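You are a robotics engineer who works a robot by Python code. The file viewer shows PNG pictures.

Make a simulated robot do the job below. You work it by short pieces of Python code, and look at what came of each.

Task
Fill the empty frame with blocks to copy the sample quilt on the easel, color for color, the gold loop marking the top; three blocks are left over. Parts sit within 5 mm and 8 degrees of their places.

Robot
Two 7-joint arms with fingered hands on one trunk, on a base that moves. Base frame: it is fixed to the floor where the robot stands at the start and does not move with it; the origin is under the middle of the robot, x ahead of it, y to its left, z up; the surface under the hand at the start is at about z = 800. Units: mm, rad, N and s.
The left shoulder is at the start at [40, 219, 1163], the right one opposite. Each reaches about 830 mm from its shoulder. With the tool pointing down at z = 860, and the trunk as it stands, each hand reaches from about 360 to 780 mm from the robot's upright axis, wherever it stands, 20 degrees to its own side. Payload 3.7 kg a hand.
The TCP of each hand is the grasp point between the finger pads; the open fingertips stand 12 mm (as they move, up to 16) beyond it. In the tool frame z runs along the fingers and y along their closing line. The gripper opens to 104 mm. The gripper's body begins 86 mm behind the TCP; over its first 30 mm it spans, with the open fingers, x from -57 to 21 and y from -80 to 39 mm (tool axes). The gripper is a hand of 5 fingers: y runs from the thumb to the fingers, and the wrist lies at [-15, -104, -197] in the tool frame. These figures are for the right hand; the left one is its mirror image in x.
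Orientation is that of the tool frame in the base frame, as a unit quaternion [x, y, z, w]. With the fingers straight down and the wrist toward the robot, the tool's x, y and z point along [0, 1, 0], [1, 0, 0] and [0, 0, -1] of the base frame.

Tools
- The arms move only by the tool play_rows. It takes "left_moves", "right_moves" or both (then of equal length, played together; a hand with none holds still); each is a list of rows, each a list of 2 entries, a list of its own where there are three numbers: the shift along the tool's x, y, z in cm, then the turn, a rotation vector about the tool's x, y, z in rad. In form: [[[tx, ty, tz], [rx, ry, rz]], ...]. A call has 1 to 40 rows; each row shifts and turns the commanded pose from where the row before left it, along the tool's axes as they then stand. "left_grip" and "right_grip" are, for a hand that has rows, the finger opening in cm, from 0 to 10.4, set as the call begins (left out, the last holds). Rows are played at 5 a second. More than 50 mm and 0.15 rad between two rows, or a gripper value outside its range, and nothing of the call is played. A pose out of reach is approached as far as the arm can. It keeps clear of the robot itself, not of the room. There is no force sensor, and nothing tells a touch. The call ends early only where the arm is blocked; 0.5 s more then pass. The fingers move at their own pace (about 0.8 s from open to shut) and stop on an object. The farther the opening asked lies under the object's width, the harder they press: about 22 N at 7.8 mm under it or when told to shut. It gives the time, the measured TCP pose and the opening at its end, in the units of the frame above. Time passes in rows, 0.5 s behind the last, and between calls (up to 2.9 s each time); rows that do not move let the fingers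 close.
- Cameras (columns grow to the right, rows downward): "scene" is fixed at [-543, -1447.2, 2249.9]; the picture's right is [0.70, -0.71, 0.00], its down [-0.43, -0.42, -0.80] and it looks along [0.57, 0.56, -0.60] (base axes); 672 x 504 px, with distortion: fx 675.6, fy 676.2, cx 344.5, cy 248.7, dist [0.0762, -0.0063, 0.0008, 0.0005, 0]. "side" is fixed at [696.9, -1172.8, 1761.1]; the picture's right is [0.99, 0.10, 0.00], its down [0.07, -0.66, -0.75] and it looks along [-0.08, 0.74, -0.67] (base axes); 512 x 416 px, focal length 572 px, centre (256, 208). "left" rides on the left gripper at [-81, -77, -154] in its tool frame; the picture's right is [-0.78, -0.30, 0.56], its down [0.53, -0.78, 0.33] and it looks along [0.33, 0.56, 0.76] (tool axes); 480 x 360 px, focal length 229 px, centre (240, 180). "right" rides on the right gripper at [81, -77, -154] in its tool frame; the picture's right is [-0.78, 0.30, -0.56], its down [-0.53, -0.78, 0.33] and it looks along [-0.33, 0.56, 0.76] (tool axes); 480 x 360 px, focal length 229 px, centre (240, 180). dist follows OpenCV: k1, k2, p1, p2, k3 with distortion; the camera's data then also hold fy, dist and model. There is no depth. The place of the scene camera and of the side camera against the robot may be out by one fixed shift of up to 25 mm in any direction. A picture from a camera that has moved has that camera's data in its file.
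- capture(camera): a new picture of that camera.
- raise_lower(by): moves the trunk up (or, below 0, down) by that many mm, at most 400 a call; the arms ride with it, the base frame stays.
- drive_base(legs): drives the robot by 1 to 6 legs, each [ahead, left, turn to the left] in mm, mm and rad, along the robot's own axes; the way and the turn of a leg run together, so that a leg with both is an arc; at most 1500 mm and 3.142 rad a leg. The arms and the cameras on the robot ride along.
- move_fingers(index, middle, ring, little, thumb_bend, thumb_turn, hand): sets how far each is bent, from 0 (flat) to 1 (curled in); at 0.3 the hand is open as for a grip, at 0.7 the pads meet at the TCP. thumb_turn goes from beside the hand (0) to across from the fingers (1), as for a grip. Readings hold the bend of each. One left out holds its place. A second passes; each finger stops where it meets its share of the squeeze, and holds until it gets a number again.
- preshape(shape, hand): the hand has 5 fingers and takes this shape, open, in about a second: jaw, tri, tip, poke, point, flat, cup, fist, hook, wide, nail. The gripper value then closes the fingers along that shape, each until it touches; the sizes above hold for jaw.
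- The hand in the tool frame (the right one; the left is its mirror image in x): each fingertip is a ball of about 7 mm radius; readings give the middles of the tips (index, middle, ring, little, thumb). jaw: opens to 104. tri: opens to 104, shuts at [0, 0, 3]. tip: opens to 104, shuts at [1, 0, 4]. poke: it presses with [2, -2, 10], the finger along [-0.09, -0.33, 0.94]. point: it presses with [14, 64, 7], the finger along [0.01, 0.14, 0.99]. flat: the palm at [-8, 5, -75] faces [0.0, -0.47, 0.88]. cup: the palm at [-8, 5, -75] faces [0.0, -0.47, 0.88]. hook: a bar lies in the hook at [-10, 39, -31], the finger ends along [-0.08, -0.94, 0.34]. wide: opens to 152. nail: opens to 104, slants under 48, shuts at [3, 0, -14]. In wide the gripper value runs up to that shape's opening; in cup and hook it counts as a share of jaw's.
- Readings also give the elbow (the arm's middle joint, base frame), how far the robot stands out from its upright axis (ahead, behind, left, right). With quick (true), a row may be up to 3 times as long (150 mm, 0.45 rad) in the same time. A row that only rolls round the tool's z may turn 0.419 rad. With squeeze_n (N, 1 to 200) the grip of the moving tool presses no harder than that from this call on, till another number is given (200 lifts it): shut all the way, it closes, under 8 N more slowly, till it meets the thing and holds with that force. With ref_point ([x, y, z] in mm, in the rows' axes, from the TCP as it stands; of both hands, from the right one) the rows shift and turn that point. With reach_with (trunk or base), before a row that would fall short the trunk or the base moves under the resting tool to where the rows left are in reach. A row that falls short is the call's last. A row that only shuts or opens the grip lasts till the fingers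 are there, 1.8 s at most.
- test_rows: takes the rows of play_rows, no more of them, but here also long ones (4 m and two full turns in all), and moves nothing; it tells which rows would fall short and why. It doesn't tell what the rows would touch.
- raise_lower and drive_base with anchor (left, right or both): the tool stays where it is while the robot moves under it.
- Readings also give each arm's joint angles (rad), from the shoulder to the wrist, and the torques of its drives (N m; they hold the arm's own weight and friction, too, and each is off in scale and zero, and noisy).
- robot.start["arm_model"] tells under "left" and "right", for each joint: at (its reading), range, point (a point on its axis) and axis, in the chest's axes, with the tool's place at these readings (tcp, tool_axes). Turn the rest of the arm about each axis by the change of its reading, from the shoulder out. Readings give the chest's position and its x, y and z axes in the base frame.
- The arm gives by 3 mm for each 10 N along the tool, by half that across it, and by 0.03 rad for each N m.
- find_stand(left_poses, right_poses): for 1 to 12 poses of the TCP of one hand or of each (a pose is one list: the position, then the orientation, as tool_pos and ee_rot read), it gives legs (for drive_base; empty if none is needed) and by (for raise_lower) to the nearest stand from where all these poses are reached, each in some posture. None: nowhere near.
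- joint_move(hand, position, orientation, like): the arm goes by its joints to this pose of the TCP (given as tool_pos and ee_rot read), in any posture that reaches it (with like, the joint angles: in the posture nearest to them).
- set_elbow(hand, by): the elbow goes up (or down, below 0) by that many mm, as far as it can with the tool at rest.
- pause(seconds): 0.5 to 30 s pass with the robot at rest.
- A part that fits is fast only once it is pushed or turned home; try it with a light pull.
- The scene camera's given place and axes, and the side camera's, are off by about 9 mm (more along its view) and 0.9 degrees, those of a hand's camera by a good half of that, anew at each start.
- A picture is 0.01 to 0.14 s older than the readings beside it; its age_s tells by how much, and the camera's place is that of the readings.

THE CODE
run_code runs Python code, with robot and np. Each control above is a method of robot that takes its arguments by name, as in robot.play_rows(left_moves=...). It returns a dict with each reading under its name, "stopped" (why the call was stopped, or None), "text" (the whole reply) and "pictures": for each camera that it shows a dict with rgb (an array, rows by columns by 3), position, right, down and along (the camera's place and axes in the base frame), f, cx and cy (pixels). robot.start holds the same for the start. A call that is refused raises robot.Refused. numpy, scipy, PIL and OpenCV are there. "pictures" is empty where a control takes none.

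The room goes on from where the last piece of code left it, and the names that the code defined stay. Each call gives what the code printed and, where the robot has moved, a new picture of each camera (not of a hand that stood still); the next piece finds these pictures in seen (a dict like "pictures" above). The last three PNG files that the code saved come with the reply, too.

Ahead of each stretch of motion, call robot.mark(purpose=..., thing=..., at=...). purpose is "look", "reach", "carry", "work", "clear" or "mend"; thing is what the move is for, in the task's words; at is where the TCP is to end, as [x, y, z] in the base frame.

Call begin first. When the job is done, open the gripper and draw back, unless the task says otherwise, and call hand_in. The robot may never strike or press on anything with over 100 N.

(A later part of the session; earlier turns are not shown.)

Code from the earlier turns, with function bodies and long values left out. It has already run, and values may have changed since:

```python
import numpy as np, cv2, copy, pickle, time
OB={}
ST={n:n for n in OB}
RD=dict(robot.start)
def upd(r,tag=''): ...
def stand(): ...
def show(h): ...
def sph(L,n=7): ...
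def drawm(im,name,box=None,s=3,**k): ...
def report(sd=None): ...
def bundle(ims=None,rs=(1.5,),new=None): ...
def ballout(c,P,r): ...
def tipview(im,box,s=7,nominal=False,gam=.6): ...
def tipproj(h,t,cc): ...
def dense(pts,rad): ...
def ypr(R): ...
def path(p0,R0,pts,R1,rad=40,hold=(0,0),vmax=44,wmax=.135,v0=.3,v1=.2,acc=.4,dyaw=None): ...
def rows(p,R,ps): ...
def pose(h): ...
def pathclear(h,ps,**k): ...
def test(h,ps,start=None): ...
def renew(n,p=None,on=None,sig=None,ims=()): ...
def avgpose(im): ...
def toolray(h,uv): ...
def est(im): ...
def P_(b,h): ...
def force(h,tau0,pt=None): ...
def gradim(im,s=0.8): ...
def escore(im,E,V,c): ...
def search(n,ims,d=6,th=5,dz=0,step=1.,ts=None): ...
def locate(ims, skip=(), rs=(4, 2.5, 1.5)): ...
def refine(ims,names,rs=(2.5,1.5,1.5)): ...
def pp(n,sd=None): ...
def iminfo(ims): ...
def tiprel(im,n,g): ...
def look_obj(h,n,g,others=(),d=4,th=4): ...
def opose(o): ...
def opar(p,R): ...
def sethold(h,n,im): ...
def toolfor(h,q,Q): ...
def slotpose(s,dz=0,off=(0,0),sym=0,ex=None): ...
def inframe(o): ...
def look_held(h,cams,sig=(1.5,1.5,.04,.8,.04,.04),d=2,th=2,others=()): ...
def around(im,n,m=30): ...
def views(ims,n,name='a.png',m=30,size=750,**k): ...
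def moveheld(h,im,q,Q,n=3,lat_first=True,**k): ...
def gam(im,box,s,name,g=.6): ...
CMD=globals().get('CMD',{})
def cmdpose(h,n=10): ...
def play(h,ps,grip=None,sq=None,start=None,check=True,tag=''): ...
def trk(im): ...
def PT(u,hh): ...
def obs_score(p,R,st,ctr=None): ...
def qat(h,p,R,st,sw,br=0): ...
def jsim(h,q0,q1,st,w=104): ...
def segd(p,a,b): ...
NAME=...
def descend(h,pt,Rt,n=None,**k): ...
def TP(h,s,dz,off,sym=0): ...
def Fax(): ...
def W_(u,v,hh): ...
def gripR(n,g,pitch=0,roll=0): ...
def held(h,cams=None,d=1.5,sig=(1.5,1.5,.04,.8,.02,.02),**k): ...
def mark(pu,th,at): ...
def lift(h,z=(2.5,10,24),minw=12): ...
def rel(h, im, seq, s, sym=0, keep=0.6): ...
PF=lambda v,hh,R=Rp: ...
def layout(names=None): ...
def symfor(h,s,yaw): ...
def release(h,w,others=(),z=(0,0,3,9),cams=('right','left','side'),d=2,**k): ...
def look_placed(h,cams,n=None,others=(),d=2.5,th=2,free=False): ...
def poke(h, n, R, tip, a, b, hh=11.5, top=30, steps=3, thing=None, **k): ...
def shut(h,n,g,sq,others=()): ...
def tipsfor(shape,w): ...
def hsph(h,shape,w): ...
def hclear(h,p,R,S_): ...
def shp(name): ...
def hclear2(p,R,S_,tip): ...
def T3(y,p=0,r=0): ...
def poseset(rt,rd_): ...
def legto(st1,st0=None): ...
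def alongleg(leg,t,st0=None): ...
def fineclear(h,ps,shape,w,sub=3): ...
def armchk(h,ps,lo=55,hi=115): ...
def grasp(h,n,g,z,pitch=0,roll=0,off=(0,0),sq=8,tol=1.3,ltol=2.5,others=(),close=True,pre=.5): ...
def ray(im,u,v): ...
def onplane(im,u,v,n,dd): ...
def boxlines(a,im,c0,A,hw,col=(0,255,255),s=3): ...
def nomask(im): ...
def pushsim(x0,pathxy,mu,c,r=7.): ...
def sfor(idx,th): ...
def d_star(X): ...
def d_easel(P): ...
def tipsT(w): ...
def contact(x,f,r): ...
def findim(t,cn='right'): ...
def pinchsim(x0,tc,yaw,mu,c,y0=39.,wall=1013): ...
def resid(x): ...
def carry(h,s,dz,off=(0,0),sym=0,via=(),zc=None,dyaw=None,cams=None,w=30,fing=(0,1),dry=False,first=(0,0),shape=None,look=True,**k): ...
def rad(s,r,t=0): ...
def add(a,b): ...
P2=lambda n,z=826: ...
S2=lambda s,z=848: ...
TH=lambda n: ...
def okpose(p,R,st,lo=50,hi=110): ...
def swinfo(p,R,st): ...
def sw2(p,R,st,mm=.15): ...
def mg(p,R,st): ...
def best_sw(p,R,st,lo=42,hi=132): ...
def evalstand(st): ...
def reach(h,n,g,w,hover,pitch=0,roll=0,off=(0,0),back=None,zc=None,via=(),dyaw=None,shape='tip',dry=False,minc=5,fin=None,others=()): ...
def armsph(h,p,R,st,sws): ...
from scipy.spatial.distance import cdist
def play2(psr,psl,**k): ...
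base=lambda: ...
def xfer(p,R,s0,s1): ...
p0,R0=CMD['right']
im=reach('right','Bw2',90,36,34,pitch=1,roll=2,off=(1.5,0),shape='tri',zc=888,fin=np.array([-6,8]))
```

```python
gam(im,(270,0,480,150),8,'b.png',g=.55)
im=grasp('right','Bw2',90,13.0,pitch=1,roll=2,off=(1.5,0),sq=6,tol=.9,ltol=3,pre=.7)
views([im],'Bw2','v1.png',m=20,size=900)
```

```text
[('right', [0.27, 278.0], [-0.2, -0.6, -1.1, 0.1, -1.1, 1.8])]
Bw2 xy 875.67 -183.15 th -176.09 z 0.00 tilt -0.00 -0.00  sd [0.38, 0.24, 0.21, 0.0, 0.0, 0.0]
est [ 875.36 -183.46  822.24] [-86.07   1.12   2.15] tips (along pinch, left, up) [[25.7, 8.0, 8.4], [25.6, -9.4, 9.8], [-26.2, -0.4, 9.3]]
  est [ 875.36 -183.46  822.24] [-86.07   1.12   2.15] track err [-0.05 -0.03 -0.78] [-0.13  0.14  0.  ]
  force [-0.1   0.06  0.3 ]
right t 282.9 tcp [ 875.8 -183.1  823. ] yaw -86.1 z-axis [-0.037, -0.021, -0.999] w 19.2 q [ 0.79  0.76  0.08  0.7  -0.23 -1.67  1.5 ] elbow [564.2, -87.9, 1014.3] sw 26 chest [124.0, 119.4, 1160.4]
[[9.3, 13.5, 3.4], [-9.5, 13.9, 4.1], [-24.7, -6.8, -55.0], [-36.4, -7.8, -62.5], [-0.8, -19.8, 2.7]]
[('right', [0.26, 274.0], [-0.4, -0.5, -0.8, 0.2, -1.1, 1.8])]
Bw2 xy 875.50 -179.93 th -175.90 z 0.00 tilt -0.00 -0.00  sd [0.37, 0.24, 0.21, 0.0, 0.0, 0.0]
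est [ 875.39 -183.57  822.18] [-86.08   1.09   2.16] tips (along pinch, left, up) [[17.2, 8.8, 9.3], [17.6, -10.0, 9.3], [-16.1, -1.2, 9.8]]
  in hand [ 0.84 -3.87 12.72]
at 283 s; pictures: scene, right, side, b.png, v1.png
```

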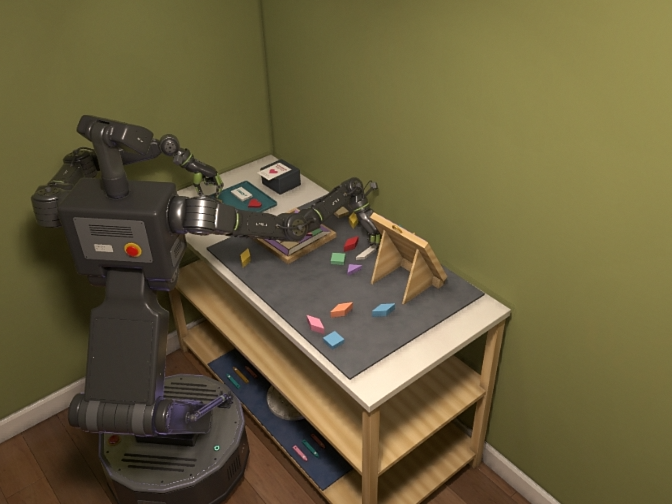

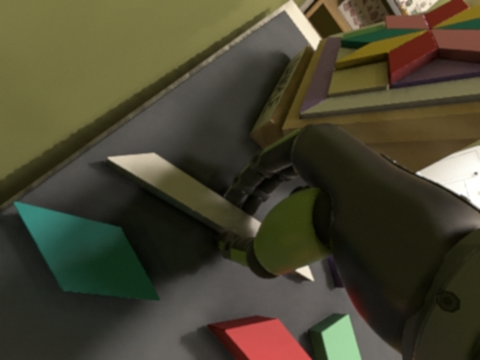

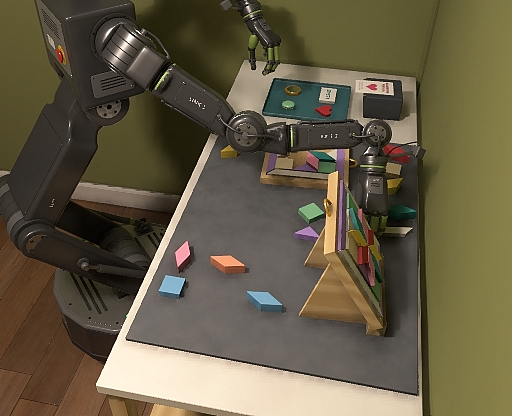

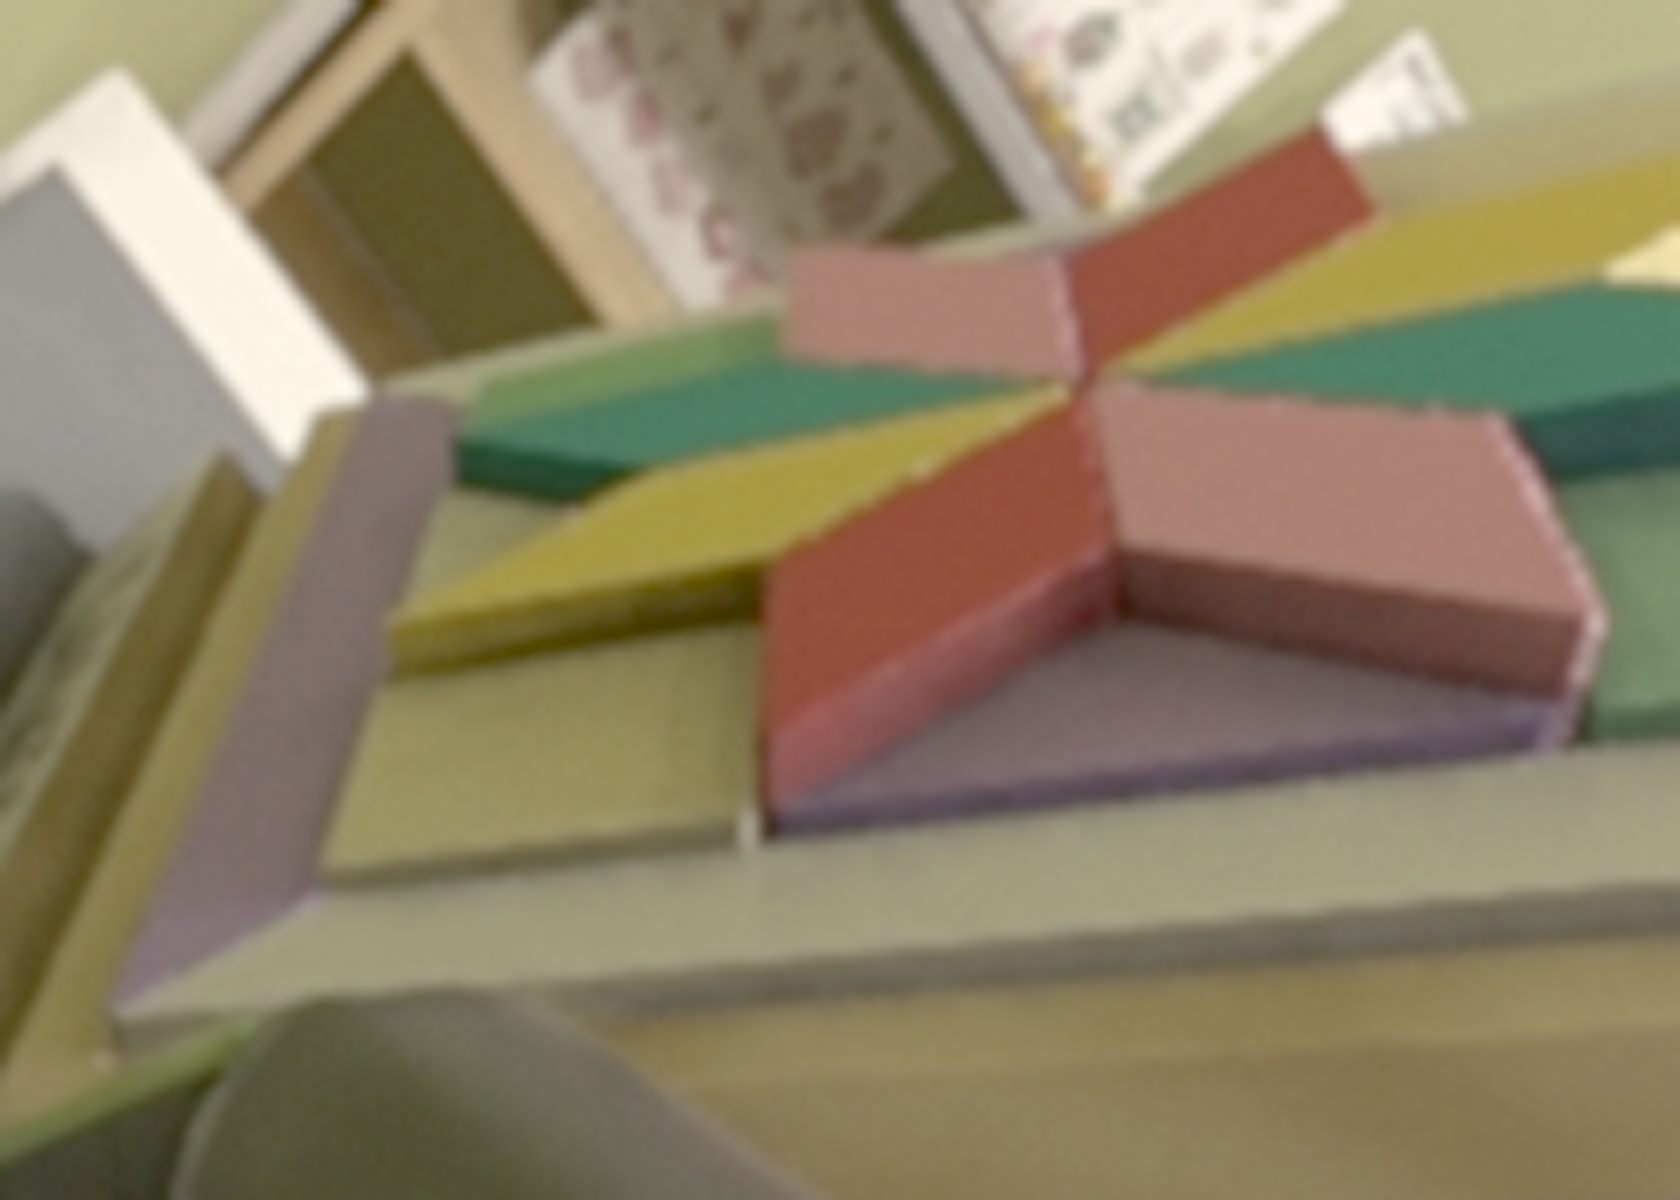

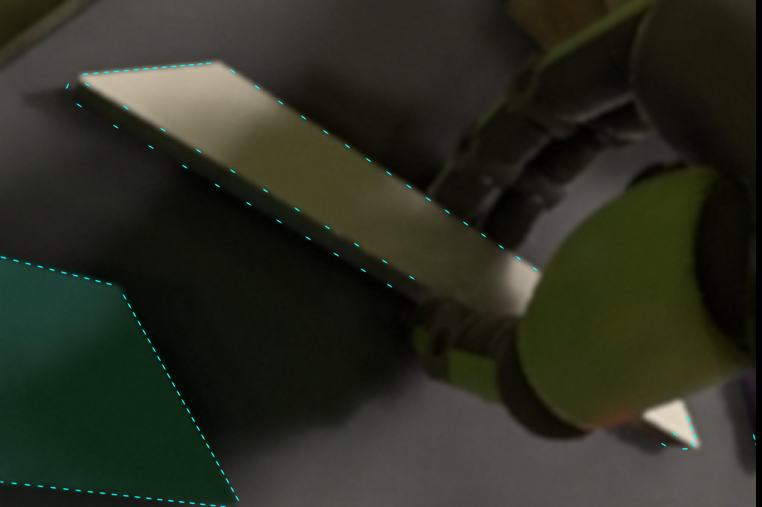

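```python
lift('right',minw=14)
ps=carry('right','Bleft',18,off=(0.5,-0.5),zc=884,first=(-6,10),dry=True)
new=carry('right','Bleft',18,off=(0.5,-0.5),zc=884,first=(-6,10),others=('Bp1','Bp2')); layout(['Bp1','Bp2'])
```

```text
width 18.0 [[8.5, 13.6, 3.8], [-9.5, 13.9, 4.1]] [0.2, -17.9, 3.7]
rows 14 clear (array([34.6, 24.9]), array([0., 0.])) 30 to [712.99 168.77 855.3 ] [-91.9    1.09   2.16]
[(583, 106), (577, 110), (563, 123), (547, 120), (534, 111), (525, 105), (518, 101), (514, 99), (514, 98), (516, 93), (521, 85), (528, 80), (531, 78), (532, 78)]
every row is in reach
right fingertips at the last pose, as now bent (base frame): [[719.0, 156.0, 853.0], [702.0, 156.0, 853.0], [689.0, 178.0, 922.0], [678.0, 179.0, 928.0], [712.0, 188.0, 853.0]]
rows 14 clear (array([34.6, 24.9]), array([0., 0.])) 30 to [712.99 168.77 855.3 ] [-91.9    1.09   2.16]
[(583, 106), (577, 110), (563, 123), (547, 120), (534, 111), (525, 105), (518, 101), (514, 99), (514, 98), (516, 93), (521, 85), (528, 80), (531, 78), (532, 78)]
right t 288.0 tcp [714.3 168.6 858. ] yaw -91.9 z-axis [-0.042, -0.017, -0.999] w 18.0 q [ 0.9  -0.3   0.6   1.2  -1.37 -2.01  1.57] elbow [438.1, 193.9, 980.7] sw -36 chest [124.5, 121.7, 1158.7]
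[[8.5, 13.6, 3.8], [-8.6, 14.1, 4.3], [-25.1, -5.4, -66.7], [-36.7, -6.5, -71.4], [0.2, -17.9, 3.7]]
[('right', [0.36, 578.0], [0.5, 0.1, -0.6, -2.2, -0.1, 0.5]), ('left', [0.18, 13.0], [-0.2, 0.9, -0.5, 0.5, 0.2, 0.1]), ('side', [0.17, 419.0], [0.0, 0.0, 0.0, 0.0, 0.0, 0.0])]
Bw2 xy 714.05 172.44 th 177.09 z 844.32 tilt 0.47 0.51  sd [0.33, 0.3, 0.22, 0.29, 0.86, 0.3]
  vs predicted [-1.11  0.13 -1.27 -0.26  0.43  0.29]
Bp1 xy 620.16 87.43 th -91.63 z 0.00 tilt 0.00 0.00  sd [0.47, 2.03, 0.54, 0.0, 0.0, 0.0]
Bp2 xy 800.50 79.01 th 88.16 z -0.00 tilt 0.00 0.00  sd [0.19, 0.87, 0.18, 0.0, 0.0, 0.0]
  est [714.78 168.67 857.35] [-91.83   1.07   2.38] track err [ 1.78 -0.1   2.05] [0.03 0.22 0.07]
  in hand [-0.31 -3.99 12.98]
  bottom [[-98.8, 102.9, 20.8], [-77.6, 80.8, 20.5], [79.3, 77.6, 19.0], [101.5, 98.8, 19.0]]
Bp1 [[-100.9, -98.0], [-79.2, -76.3], [-79.5, 80.8], [-101.2, 102.4]]
Bp2 [[101.3, 99.4], [79.6, 77.8], [79.3, -79.3], [100.9, -101.0]]
at 288 s; pictures: scene, right, side, v1.png
```

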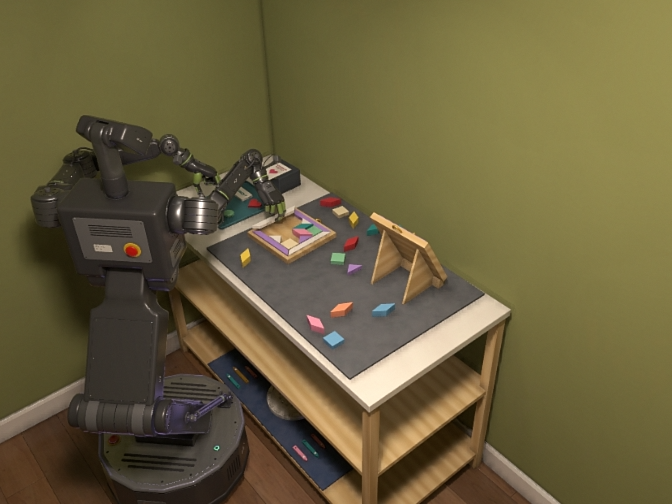

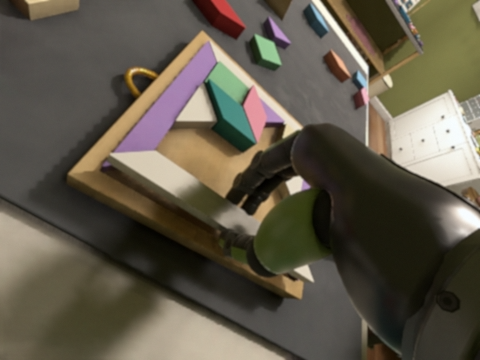

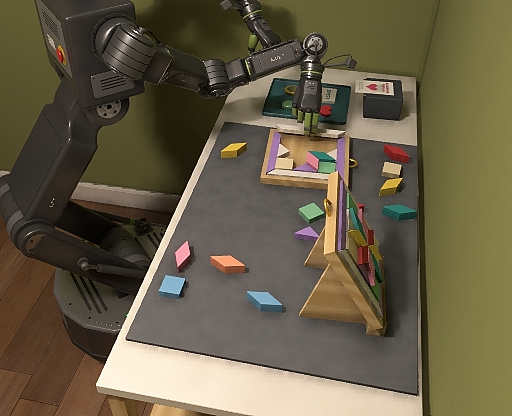

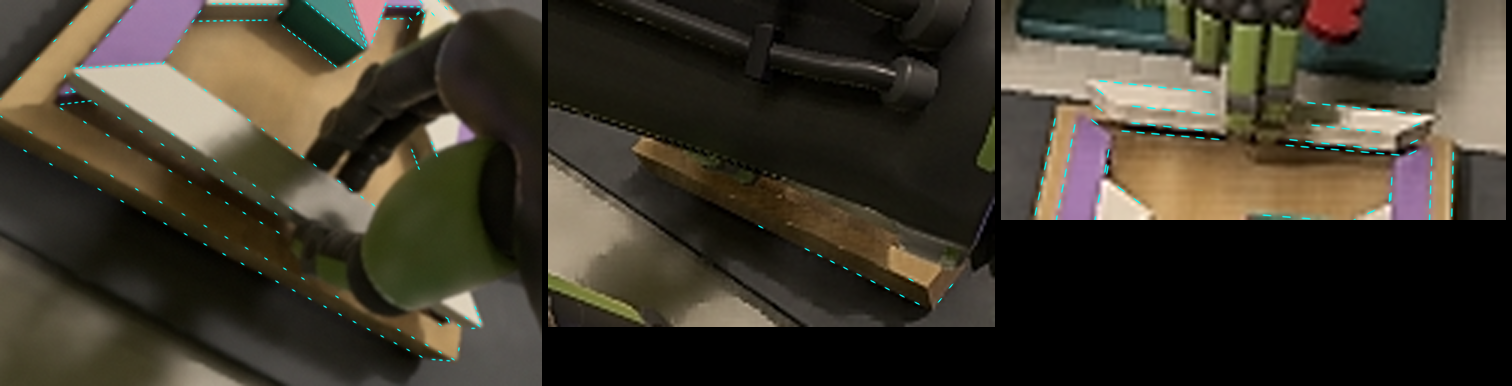

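```python
print('arm gap',(lambda A,B:(cdist(A[0],B[0])-A[1][:,None]-B[1]).min())(sph([(np.array(RD['right_elbow']),pose('right')[0]+pose('right')[1]@[-15,-104,-197],55,46)],12),(lambda P,r:(pose('left')[0]+P@pose('left')[1].T,r))(*hsph('left','tri',30))))
for m,v in(('Bp1',[620.19,86.42,-91.68]),('Bp2',[800.8,79.5,88.13])): OB[ST[m]]['p'][:3]=[v[0],v[1],np.radians(v[2])]
ps=rel('right',new[0],[(15.5,(.8,.4)),(12.5,(.8,.9)),(10,(.8,.9)),(9,(.8,.3))],'Bleft',keep=.7)
print(test('right',ps)[:60]); tau=np.array(RD['right_joint torques']); play('right',ps); show('right'); print(force('right',tau)[0]); new=held('right',cams=('right','side'),sig=(1.5,1.5,.02,.6,.02,.01))
```

```text
arm gap 23.83371932233856
every row is in reach
right fingertips at the last pose, as 
right t 289.2 tcp [713.1 170.  845.5] yaw -90.4 z-axis [-0.032, -0.028, -0.999] w 18.0 q [ 0.87 -0.28  0.54  1.19 -1.31 -2.01  1.6 ] elbow [434.0, 188.4, 974.9] sw -36 chest [125.6, 121.3, 1159.2]
[-0.24  0.42  0.2 ]
[('right', [0.4, 551.0], [-0.4, -1.0, -1.2, -1.6, -0.3, 0.5]), ('side', [0.18, 415.0], [0.0, 0.0, 0.0, 0.0, 0.0, 0.0])]
Bw2 xy 714.16 173.24 th 178.34 z 832.22 tilt -0.07 0.09  sd [0.38, 0.29, 0.21, 0.29, 0.86, 0.28]
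  vs predicted [ 2.1   0.66  0.01  0.99  0.05 -0.07]
  est [712.75 168.97 844.29] [-90.6    1.65   2.  ] track err [-0.49 -0.62 -0.83] [-0.09  0.37  0.13]
  in hand [ 1.78 -4.64 11.88]
  bottom [[-99.0, 101.5, 7.9], [-77.3, 79.9, 7.9], [79.7, 80.1, 7.6], [101.3, 101.8, 7.6]]
at 289 s; pictures: scene, right, side, v1.png
```

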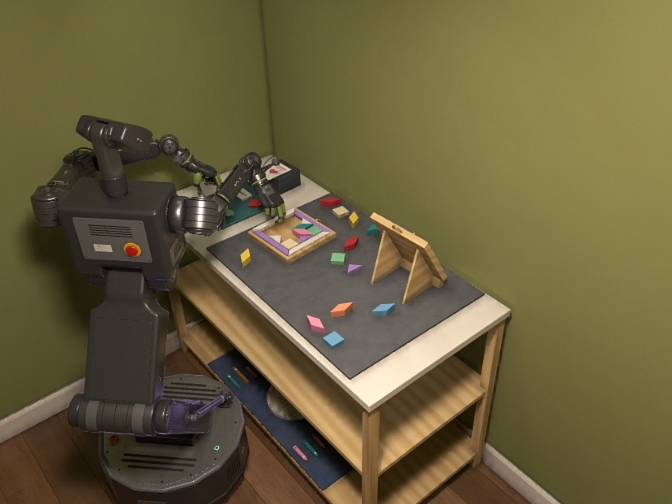

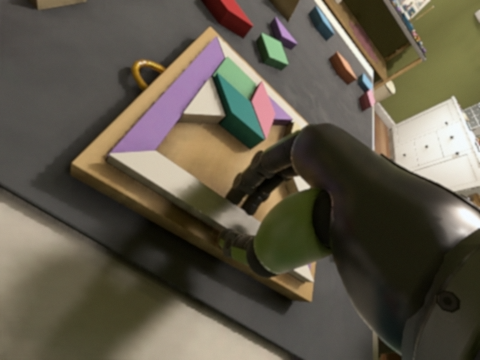

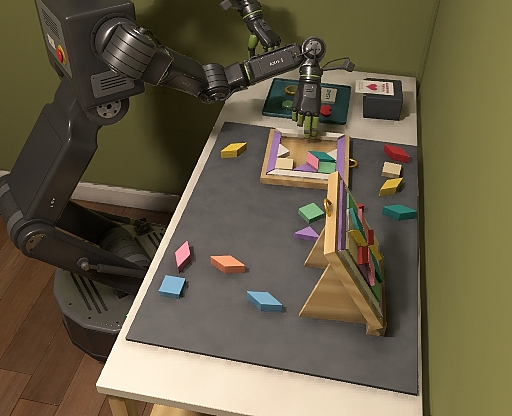

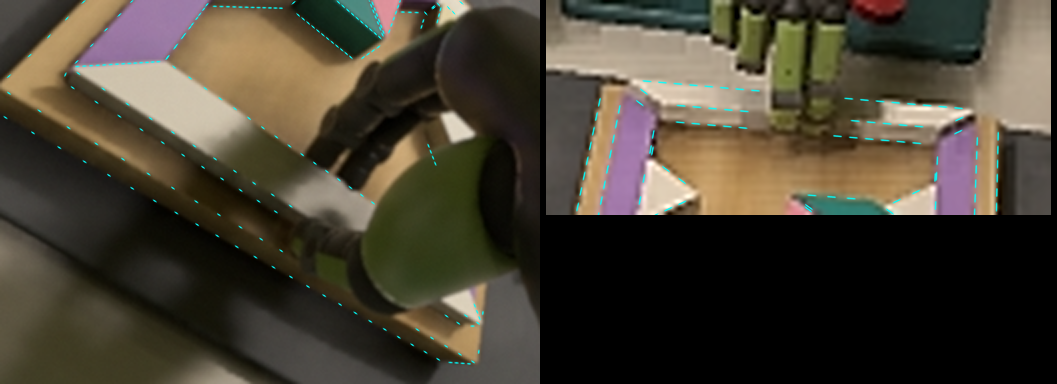

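```python
p0,R0=CMD['right']; RF=Fax()[1]; ps=[(p0+RF@d,R0) for d in np.array([[-.1,-1.2,0],[-.2,-1.5,-.6],[-.2,-1.5,-1.7]])]
tau=np.array(RD['right_joint torques']); play('right',ps); show('right'); print(force('right',tau)[0],RD['right_fingertips']); new=held('right',cams=('right','side'),sig=(1.5,1.5,.02,.5,.02,.01))
```

```text
right t 290.0 tcp [714.2 167.7 844.7] yaw -90.4 z-axis [-0.032, -0.026, -0.999] w 18.0 q [ 0.86 -0.28  0.54  1.2  -1.31 -2.01  1.59] elbow [434.0, 188.4, 974.9] sw -36 chest [125.6, 121.4, 1159.2]
[0.05 0.38 0.89] [[8.5, 13.6, 3.8], [-8.6, 14.1, 4.3], [-25.1, -5.4, -66.7], [-36.7, -6.5, -71.4], [0.2, -17.9, 3.7]]
[('right', [0.4, 546.0], [0.2, -0.3, -0.9, -2.5, -0.0, -0.8]), ('side', [0.16, 413.0], [0.0, 0.0, 0.0, 0.0, 0.0, 0.0])]
Bw2 xy 714.18 171.98 th 178.46 z 831.77 tilt -0.07 0.07  sd [0.36, 0.29, 0.21, 0.27, 0.87, 0.28]
  vs predicted [-1.6   0.31  0.02  0.02 -0.07  0.05]
  est [714.4  167.37 843.79] [-90.5    1.6    1.95] track err [ 1.41 -0.72  0.37] [-0.04  0.31  0.23]
  in hand [ 0.15 -4.93 11.89]
  bottom [[-99.0, 100.1, 7.4], [-77.3, 78.5, 7.4], [79.8, 79.0, 7.2], [101.4, 100.7, 7.1]]
at 290 s; pictures: scene, side, v1.png
```

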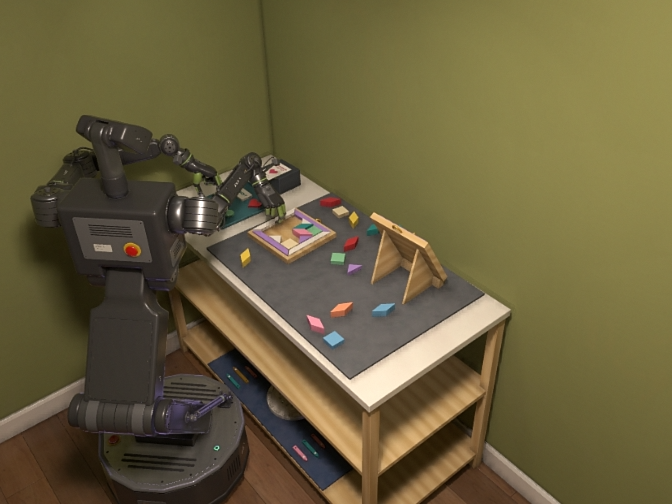

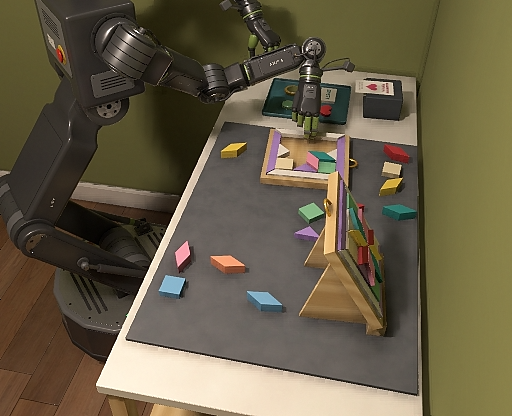

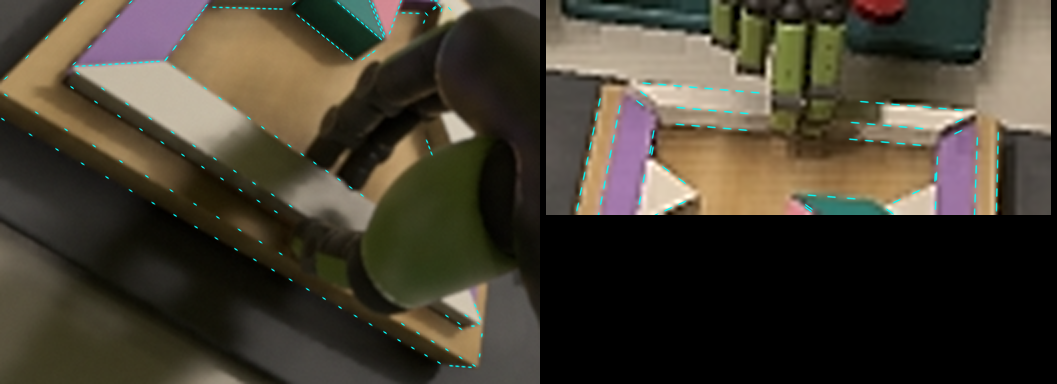

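```python
p0,R0=CMD['right']; ps=[(p0+RF@d,R0) for d in np.array([[-.5,0,-.9],[-.6,0,-1.6]])]
play('right',ps); print(force('right',tau)[0],pose('right')[0])
new=release('right',32,z=(0,0,3,9),cams=('right','side'),d=2)
```

```text
[ 0.56 -0.51  5.44] [712.3 168.7 843.4]
right t 292.9 tcp [710.6 168.1 850.3] yaw -90.7 z-axis [-0.03, -0.028, -0.999] w 32.0 q [ 0.86 -0.28  0.54  1.22 -1.32 -2.02  1.58] elbow [432.7, 184.2, 973.4] sw -34 chest [125.5, 121.4, 1159.2]
[('right', [0.39, 565.0], [-0.2, -0.1, -1.4, -0.8, -0.1, 0.4]), ('side', [0.18, 438.0], [0.0, 0.0, 0.0, 0.0, 0.0, 0.0])]
Bw2 xy 713.40 172.03 th 178.02 z 0.00 tilt 0.00 0.00  sd [0.43, 0.25, 0.23, 0.0, 0.0, 0.0]
Bw2 [[-99.7, 100.9], [-78.1, 79.1], [78.9, 78.4], [100.7, 100.0]]
  est [710.41 167.98 848.89] [-90.64   1.59   1.81] track err [-1.98 -0.13 -1.93] [-0.04  0.18  0.09]
at 293 s; pictures: scene, right, side, v1.png
```

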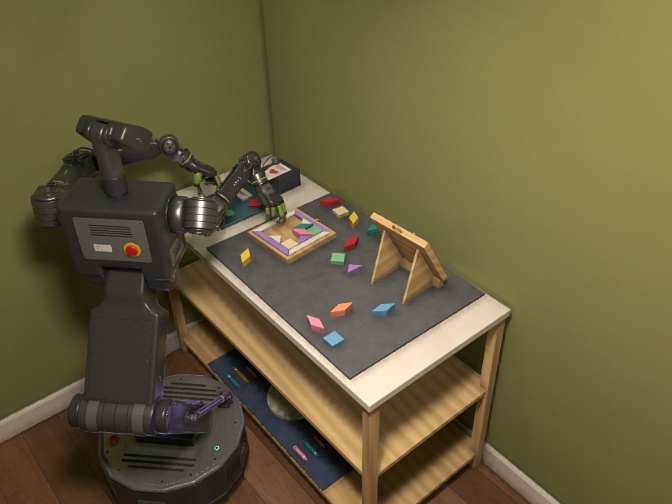

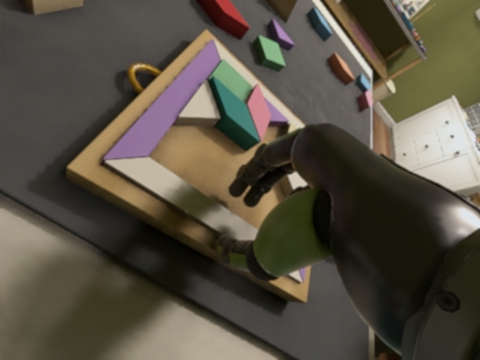

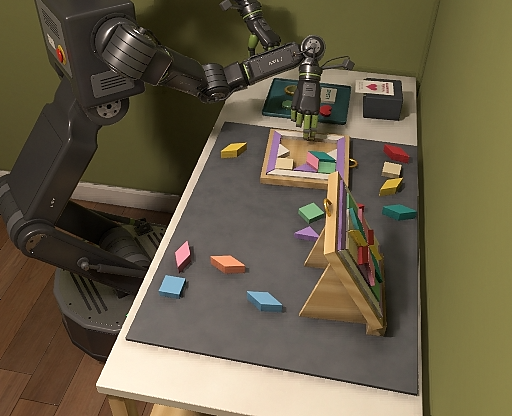

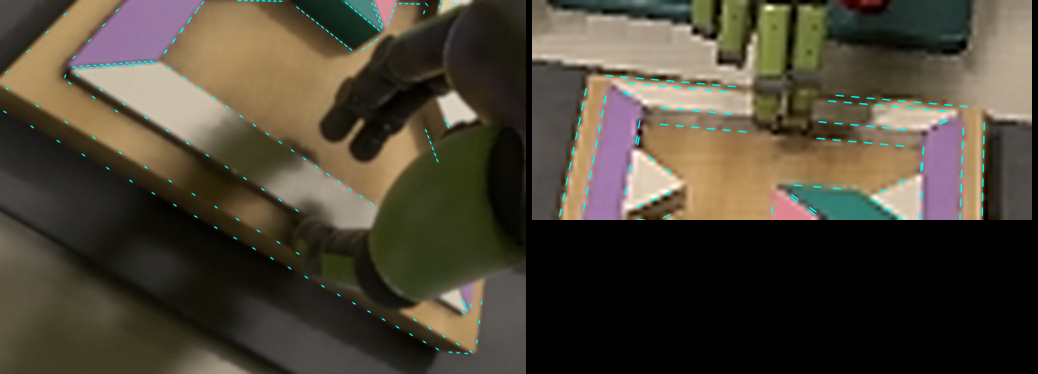

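```python
import inspect
import glob,re
src=''.join(open(f).read()+'\n' for f in sorted(glob.glob('lib*.py')))
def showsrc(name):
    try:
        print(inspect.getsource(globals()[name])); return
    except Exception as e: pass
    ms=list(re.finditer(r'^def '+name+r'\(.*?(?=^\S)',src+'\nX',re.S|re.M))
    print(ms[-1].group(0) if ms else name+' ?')
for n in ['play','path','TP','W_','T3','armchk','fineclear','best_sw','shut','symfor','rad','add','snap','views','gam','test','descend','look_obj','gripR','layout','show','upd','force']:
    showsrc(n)
```

```text
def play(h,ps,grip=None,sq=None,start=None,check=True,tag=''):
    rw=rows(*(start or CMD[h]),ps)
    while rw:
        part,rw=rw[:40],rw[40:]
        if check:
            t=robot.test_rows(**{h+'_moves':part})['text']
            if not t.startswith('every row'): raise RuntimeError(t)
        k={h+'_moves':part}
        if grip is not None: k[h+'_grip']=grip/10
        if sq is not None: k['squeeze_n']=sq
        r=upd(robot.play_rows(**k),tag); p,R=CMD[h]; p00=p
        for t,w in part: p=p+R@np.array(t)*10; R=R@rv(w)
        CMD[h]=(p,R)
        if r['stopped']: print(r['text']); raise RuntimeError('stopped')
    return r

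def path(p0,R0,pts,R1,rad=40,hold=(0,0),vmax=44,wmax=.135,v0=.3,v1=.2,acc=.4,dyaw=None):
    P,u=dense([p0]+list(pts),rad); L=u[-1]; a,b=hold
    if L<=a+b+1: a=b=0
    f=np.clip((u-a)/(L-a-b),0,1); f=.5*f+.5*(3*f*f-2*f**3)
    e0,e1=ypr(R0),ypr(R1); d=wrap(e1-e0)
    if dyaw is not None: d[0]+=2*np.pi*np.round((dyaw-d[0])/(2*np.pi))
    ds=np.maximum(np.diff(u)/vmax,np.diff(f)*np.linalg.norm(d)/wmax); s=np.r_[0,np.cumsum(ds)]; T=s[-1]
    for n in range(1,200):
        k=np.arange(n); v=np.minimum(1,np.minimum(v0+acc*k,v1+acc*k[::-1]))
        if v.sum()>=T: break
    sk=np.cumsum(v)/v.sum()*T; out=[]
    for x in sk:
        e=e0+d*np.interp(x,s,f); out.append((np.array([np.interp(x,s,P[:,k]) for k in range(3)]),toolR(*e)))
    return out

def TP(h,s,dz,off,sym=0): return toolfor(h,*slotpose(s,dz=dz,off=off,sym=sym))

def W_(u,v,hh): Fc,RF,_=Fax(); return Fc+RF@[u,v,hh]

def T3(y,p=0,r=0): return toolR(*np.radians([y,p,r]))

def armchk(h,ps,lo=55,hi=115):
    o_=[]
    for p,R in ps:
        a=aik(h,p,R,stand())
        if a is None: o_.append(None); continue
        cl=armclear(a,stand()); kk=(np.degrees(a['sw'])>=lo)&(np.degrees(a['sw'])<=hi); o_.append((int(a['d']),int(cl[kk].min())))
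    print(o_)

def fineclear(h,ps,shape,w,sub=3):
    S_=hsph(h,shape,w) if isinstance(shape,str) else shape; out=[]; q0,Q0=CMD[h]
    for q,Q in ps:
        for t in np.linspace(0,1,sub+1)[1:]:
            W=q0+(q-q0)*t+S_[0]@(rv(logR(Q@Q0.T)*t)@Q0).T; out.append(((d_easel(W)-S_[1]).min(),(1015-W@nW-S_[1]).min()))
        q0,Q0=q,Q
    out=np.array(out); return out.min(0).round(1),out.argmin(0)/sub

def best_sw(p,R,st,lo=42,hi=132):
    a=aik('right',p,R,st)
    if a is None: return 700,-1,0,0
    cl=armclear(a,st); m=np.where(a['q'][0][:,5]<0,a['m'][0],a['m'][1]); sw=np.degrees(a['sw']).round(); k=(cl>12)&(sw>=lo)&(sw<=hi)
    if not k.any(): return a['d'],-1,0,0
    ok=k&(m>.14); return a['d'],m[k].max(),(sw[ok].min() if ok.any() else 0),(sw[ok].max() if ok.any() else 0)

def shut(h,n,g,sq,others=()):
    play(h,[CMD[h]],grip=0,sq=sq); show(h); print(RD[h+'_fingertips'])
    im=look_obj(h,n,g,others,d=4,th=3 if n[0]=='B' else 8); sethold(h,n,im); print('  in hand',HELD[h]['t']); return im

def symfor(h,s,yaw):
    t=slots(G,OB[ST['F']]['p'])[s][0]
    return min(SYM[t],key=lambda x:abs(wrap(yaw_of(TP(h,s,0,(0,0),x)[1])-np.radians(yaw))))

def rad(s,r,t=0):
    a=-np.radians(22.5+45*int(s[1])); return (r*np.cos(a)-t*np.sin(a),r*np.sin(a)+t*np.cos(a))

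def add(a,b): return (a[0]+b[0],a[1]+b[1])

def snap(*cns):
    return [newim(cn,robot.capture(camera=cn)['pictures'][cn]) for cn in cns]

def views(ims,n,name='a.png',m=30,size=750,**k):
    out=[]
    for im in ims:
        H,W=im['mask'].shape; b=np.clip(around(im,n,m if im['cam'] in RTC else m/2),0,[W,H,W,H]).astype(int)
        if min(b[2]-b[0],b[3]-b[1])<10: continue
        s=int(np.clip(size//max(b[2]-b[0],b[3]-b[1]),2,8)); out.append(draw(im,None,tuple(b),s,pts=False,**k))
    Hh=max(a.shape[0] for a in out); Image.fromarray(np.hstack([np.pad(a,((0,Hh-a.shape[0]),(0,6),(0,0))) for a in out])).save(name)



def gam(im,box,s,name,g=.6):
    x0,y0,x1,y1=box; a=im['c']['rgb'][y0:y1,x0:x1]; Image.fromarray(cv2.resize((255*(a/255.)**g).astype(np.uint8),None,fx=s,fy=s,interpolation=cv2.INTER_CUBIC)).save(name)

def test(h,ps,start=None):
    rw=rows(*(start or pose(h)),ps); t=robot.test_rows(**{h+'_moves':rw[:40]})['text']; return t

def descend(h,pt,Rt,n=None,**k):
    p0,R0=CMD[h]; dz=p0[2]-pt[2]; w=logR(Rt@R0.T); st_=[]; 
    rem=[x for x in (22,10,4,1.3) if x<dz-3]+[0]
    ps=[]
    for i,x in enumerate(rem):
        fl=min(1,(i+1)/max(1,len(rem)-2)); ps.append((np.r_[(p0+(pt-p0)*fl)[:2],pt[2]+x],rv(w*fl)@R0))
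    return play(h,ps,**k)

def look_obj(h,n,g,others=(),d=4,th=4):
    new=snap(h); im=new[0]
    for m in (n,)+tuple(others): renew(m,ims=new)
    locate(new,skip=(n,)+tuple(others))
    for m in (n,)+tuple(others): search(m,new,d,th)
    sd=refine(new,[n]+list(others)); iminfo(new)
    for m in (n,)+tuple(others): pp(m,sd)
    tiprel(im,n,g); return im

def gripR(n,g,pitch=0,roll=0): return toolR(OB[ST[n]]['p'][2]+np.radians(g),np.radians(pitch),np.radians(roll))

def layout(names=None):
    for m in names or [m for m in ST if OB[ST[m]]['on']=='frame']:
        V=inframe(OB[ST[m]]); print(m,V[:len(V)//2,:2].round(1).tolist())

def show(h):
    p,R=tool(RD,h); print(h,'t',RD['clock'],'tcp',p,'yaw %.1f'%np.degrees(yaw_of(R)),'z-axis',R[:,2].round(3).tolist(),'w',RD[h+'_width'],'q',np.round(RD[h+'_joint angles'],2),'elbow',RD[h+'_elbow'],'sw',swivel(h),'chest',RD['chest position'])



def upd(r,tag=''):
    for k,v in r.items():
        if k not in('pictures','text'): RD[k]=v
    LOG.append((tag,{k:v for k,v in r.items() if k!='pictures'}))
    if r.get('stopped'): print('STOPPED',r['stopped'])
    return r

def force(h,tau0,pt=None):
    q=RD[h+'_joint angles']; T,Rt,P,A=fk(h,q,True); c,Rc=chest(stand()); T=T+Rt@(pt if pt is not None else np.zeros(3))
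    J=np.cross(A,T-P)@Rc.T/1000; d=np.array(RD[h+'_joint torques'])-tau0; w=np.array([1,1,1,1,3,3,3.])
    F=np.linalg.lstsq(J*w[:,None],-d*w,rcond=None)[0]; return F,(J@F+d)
at 293 s; pictures: none, as the robot has not moved
```

```python
from PIL import Image
ims={c:robot.capture(camera=c) for c in ['scene','side','left','right']}
def getrgb(r,c):
    return r['pictures'][c]['rgb']
A=[np.array(getrgb(ims[c],c)) for c in ['scene','side','left','right']]
Image.fromarray(A[0]).resize((1344,1008),Image.LANCZOS).save('a.png')
Image.fromarray(A[1]).resize((1280,1040),Image.LANCZOS).save('b.png')
Image.fromarray(np.hstack([A[2],A[3]])).resize((1824,684),Image.LANCZOS).save('c.png')
print({k:v for k,v in RD.items() if k not in ('text','pictures')})
```

```text
{'stopped': None, 'clock': 292.9, 'left_tool_pos': [554.1, 336.6, 946.4], 'left_ee_rot': [0.861, 0.498, -0.091, 0.052], 'left_width': 29.5, 'left_shape': 'tri', 'left_bend': [0.59, 0.59, 0.95, 0.96, 0.59, 1.0], 'left_fingertips': [[-8.8, 22.0, 3.6], [7.5, 20.9, 3.7], [24.8, -7.2, -55.9], [35.5, -9.8, -60.7], [0.7, -21.9, 2.4]], 'left_joint angles': [1.424, 0.25, -1.433, 1.426, 1.637, -1.009, -0.021], 'left_joint torques': [13.71, -0.01, 9.78, 0.88, 0.01, 1.06, 0.2], 'left_elbow': [221.1, 554.6, 1117.0], 'right_tool_pos': [710.6, 168.1, 850.3], 'right_ee_rot': [1.0, -0.006, -0.015, 0.014], 'right_width': 32.0, 'right_shape': 'tri', 'right_bend': [0.58, 0.58, 0.95, 0.96, 0.58, 1.0], 'right_fingertips': [[8.4, 23.0, 3.9], [-7.6, 23.0, 3.4], [-25.2, -6.2, -54.6], [-36.1, -9.0, -61.6], [0.1, -22.6, 2.9]], 'right_joint angles': [0.862, -0.281, 0.536, 1.215, -1.319, -2.018, 1.58], 'right_joint torques': [15.35, -0.63, -3.65, 4.13, -0.66, 0.02, 0.0], 'right_elbow': [432.7, 184.2, 973.4], 'trunk travel left (down, up)': [-397.0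, 75.0], 'robot x, y, heading': [121.9, 122.7, 0.665], 'stands out': [615.0, 345.0, 345.0, 380.0], 'chest position': [125.5, 121.4, 1159.2], 'chest axes': [[0.7824, 0.6228, -0.003], [-0.6228, 0.7824, 0.0003], [0.0025, 0.0017, 1.0]], 'arm_model': {'left': {'at': [1.74952, 0.71262, -1.44042, 1.68529, 1.19956, -1.43396, 0.97599], 'range': [[-1.15192, 2.96706], [-0.40143, 2.56563], [-2.56563, 2.56563], [0.03491, 2.51327], [-2.86234, 2.86234], [-2.00713, 2.00713], [-3.00197, 3.00197]], 'point': [[37.3, 151.4, 0.6], [37.3, 219.9, 0.5], [108.1, 282.2, 13.4], [285.6, 412.4, 48.5], [351.1, 346.8, 73.1], [455.6, 183.6, 118.5], [488.9, 183.6, 74.7]], 'axis': [[0.0, -1.0, 0.0007], [-0.18, 0.0007, 0.9837], [-0.7442, -0.654, -0.1357], [0.2621, -0.099, -0.9599], [-0.5253, 0.8198, -0.228], [-0.6593, -0.5615, -0.5], [-0.6045, 0.0005, 0.7966]], 'slides': [False, False, False, False, False, False, False], 'tcp': [560.8, 168.5, -78.4], 'tool_axes': [[-0.0008, 1.0, -0.0012], [1.0, 0.0008, 0.0034], [0.0034, -0.0012, -1.0]]}, 'right': {'at': [1.25, 1.06325, -0.67719, 1.87972, -1.96821, 1.68424, -2.54818], 'range': [[-1.15192, 2.96706], [-0.40143, 2.56563], [-2.56563, 2.56563], [0.03491, 2.51327], [-2.86234, 2.86234], [-2.00713, 2.00713], [-3.00197, 3.00197]], 'point': [[37.3, -149.8, 0.8], [37.3, -218.3, 0.8], [81.2, -301.5, -13.6], [199.0, -489.5, -35.9], [267.5, -452.2, 19.7], [384.5, -341.4, 136.7], [417.7, -341.5, 92.9]], 'axis': [[0.0, -1.0, 0.0007], [-0.3132, -0.0006, -0.9497], [0.4616, -0.874, -0.1516], [-0.4507, -0.3783, 0.8086], [0.5876, 0.5562, 0.5877], [-0.4453, 0.8287, -0.3391], [0.6048, -0.0009, -0.7964]], 'slides': [False, False, False, False, False, False, False], 'tcp': [489.6, -326.7, -60.1], 'tool_axes': [[0.0001, 1.0, -0.0011], [1.0, -0.0001, 0.0037], [0.0037, -0.0011, -1.0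]]}}, "left joints allow a turn about the tool's z of": [1.222, -2.443], "right joints allow a turn about the tool's z of": [1.396, -0.175], 'cut short': 'leg 1'}
at 293 s; pictures: a.png, b.png, c.png
```

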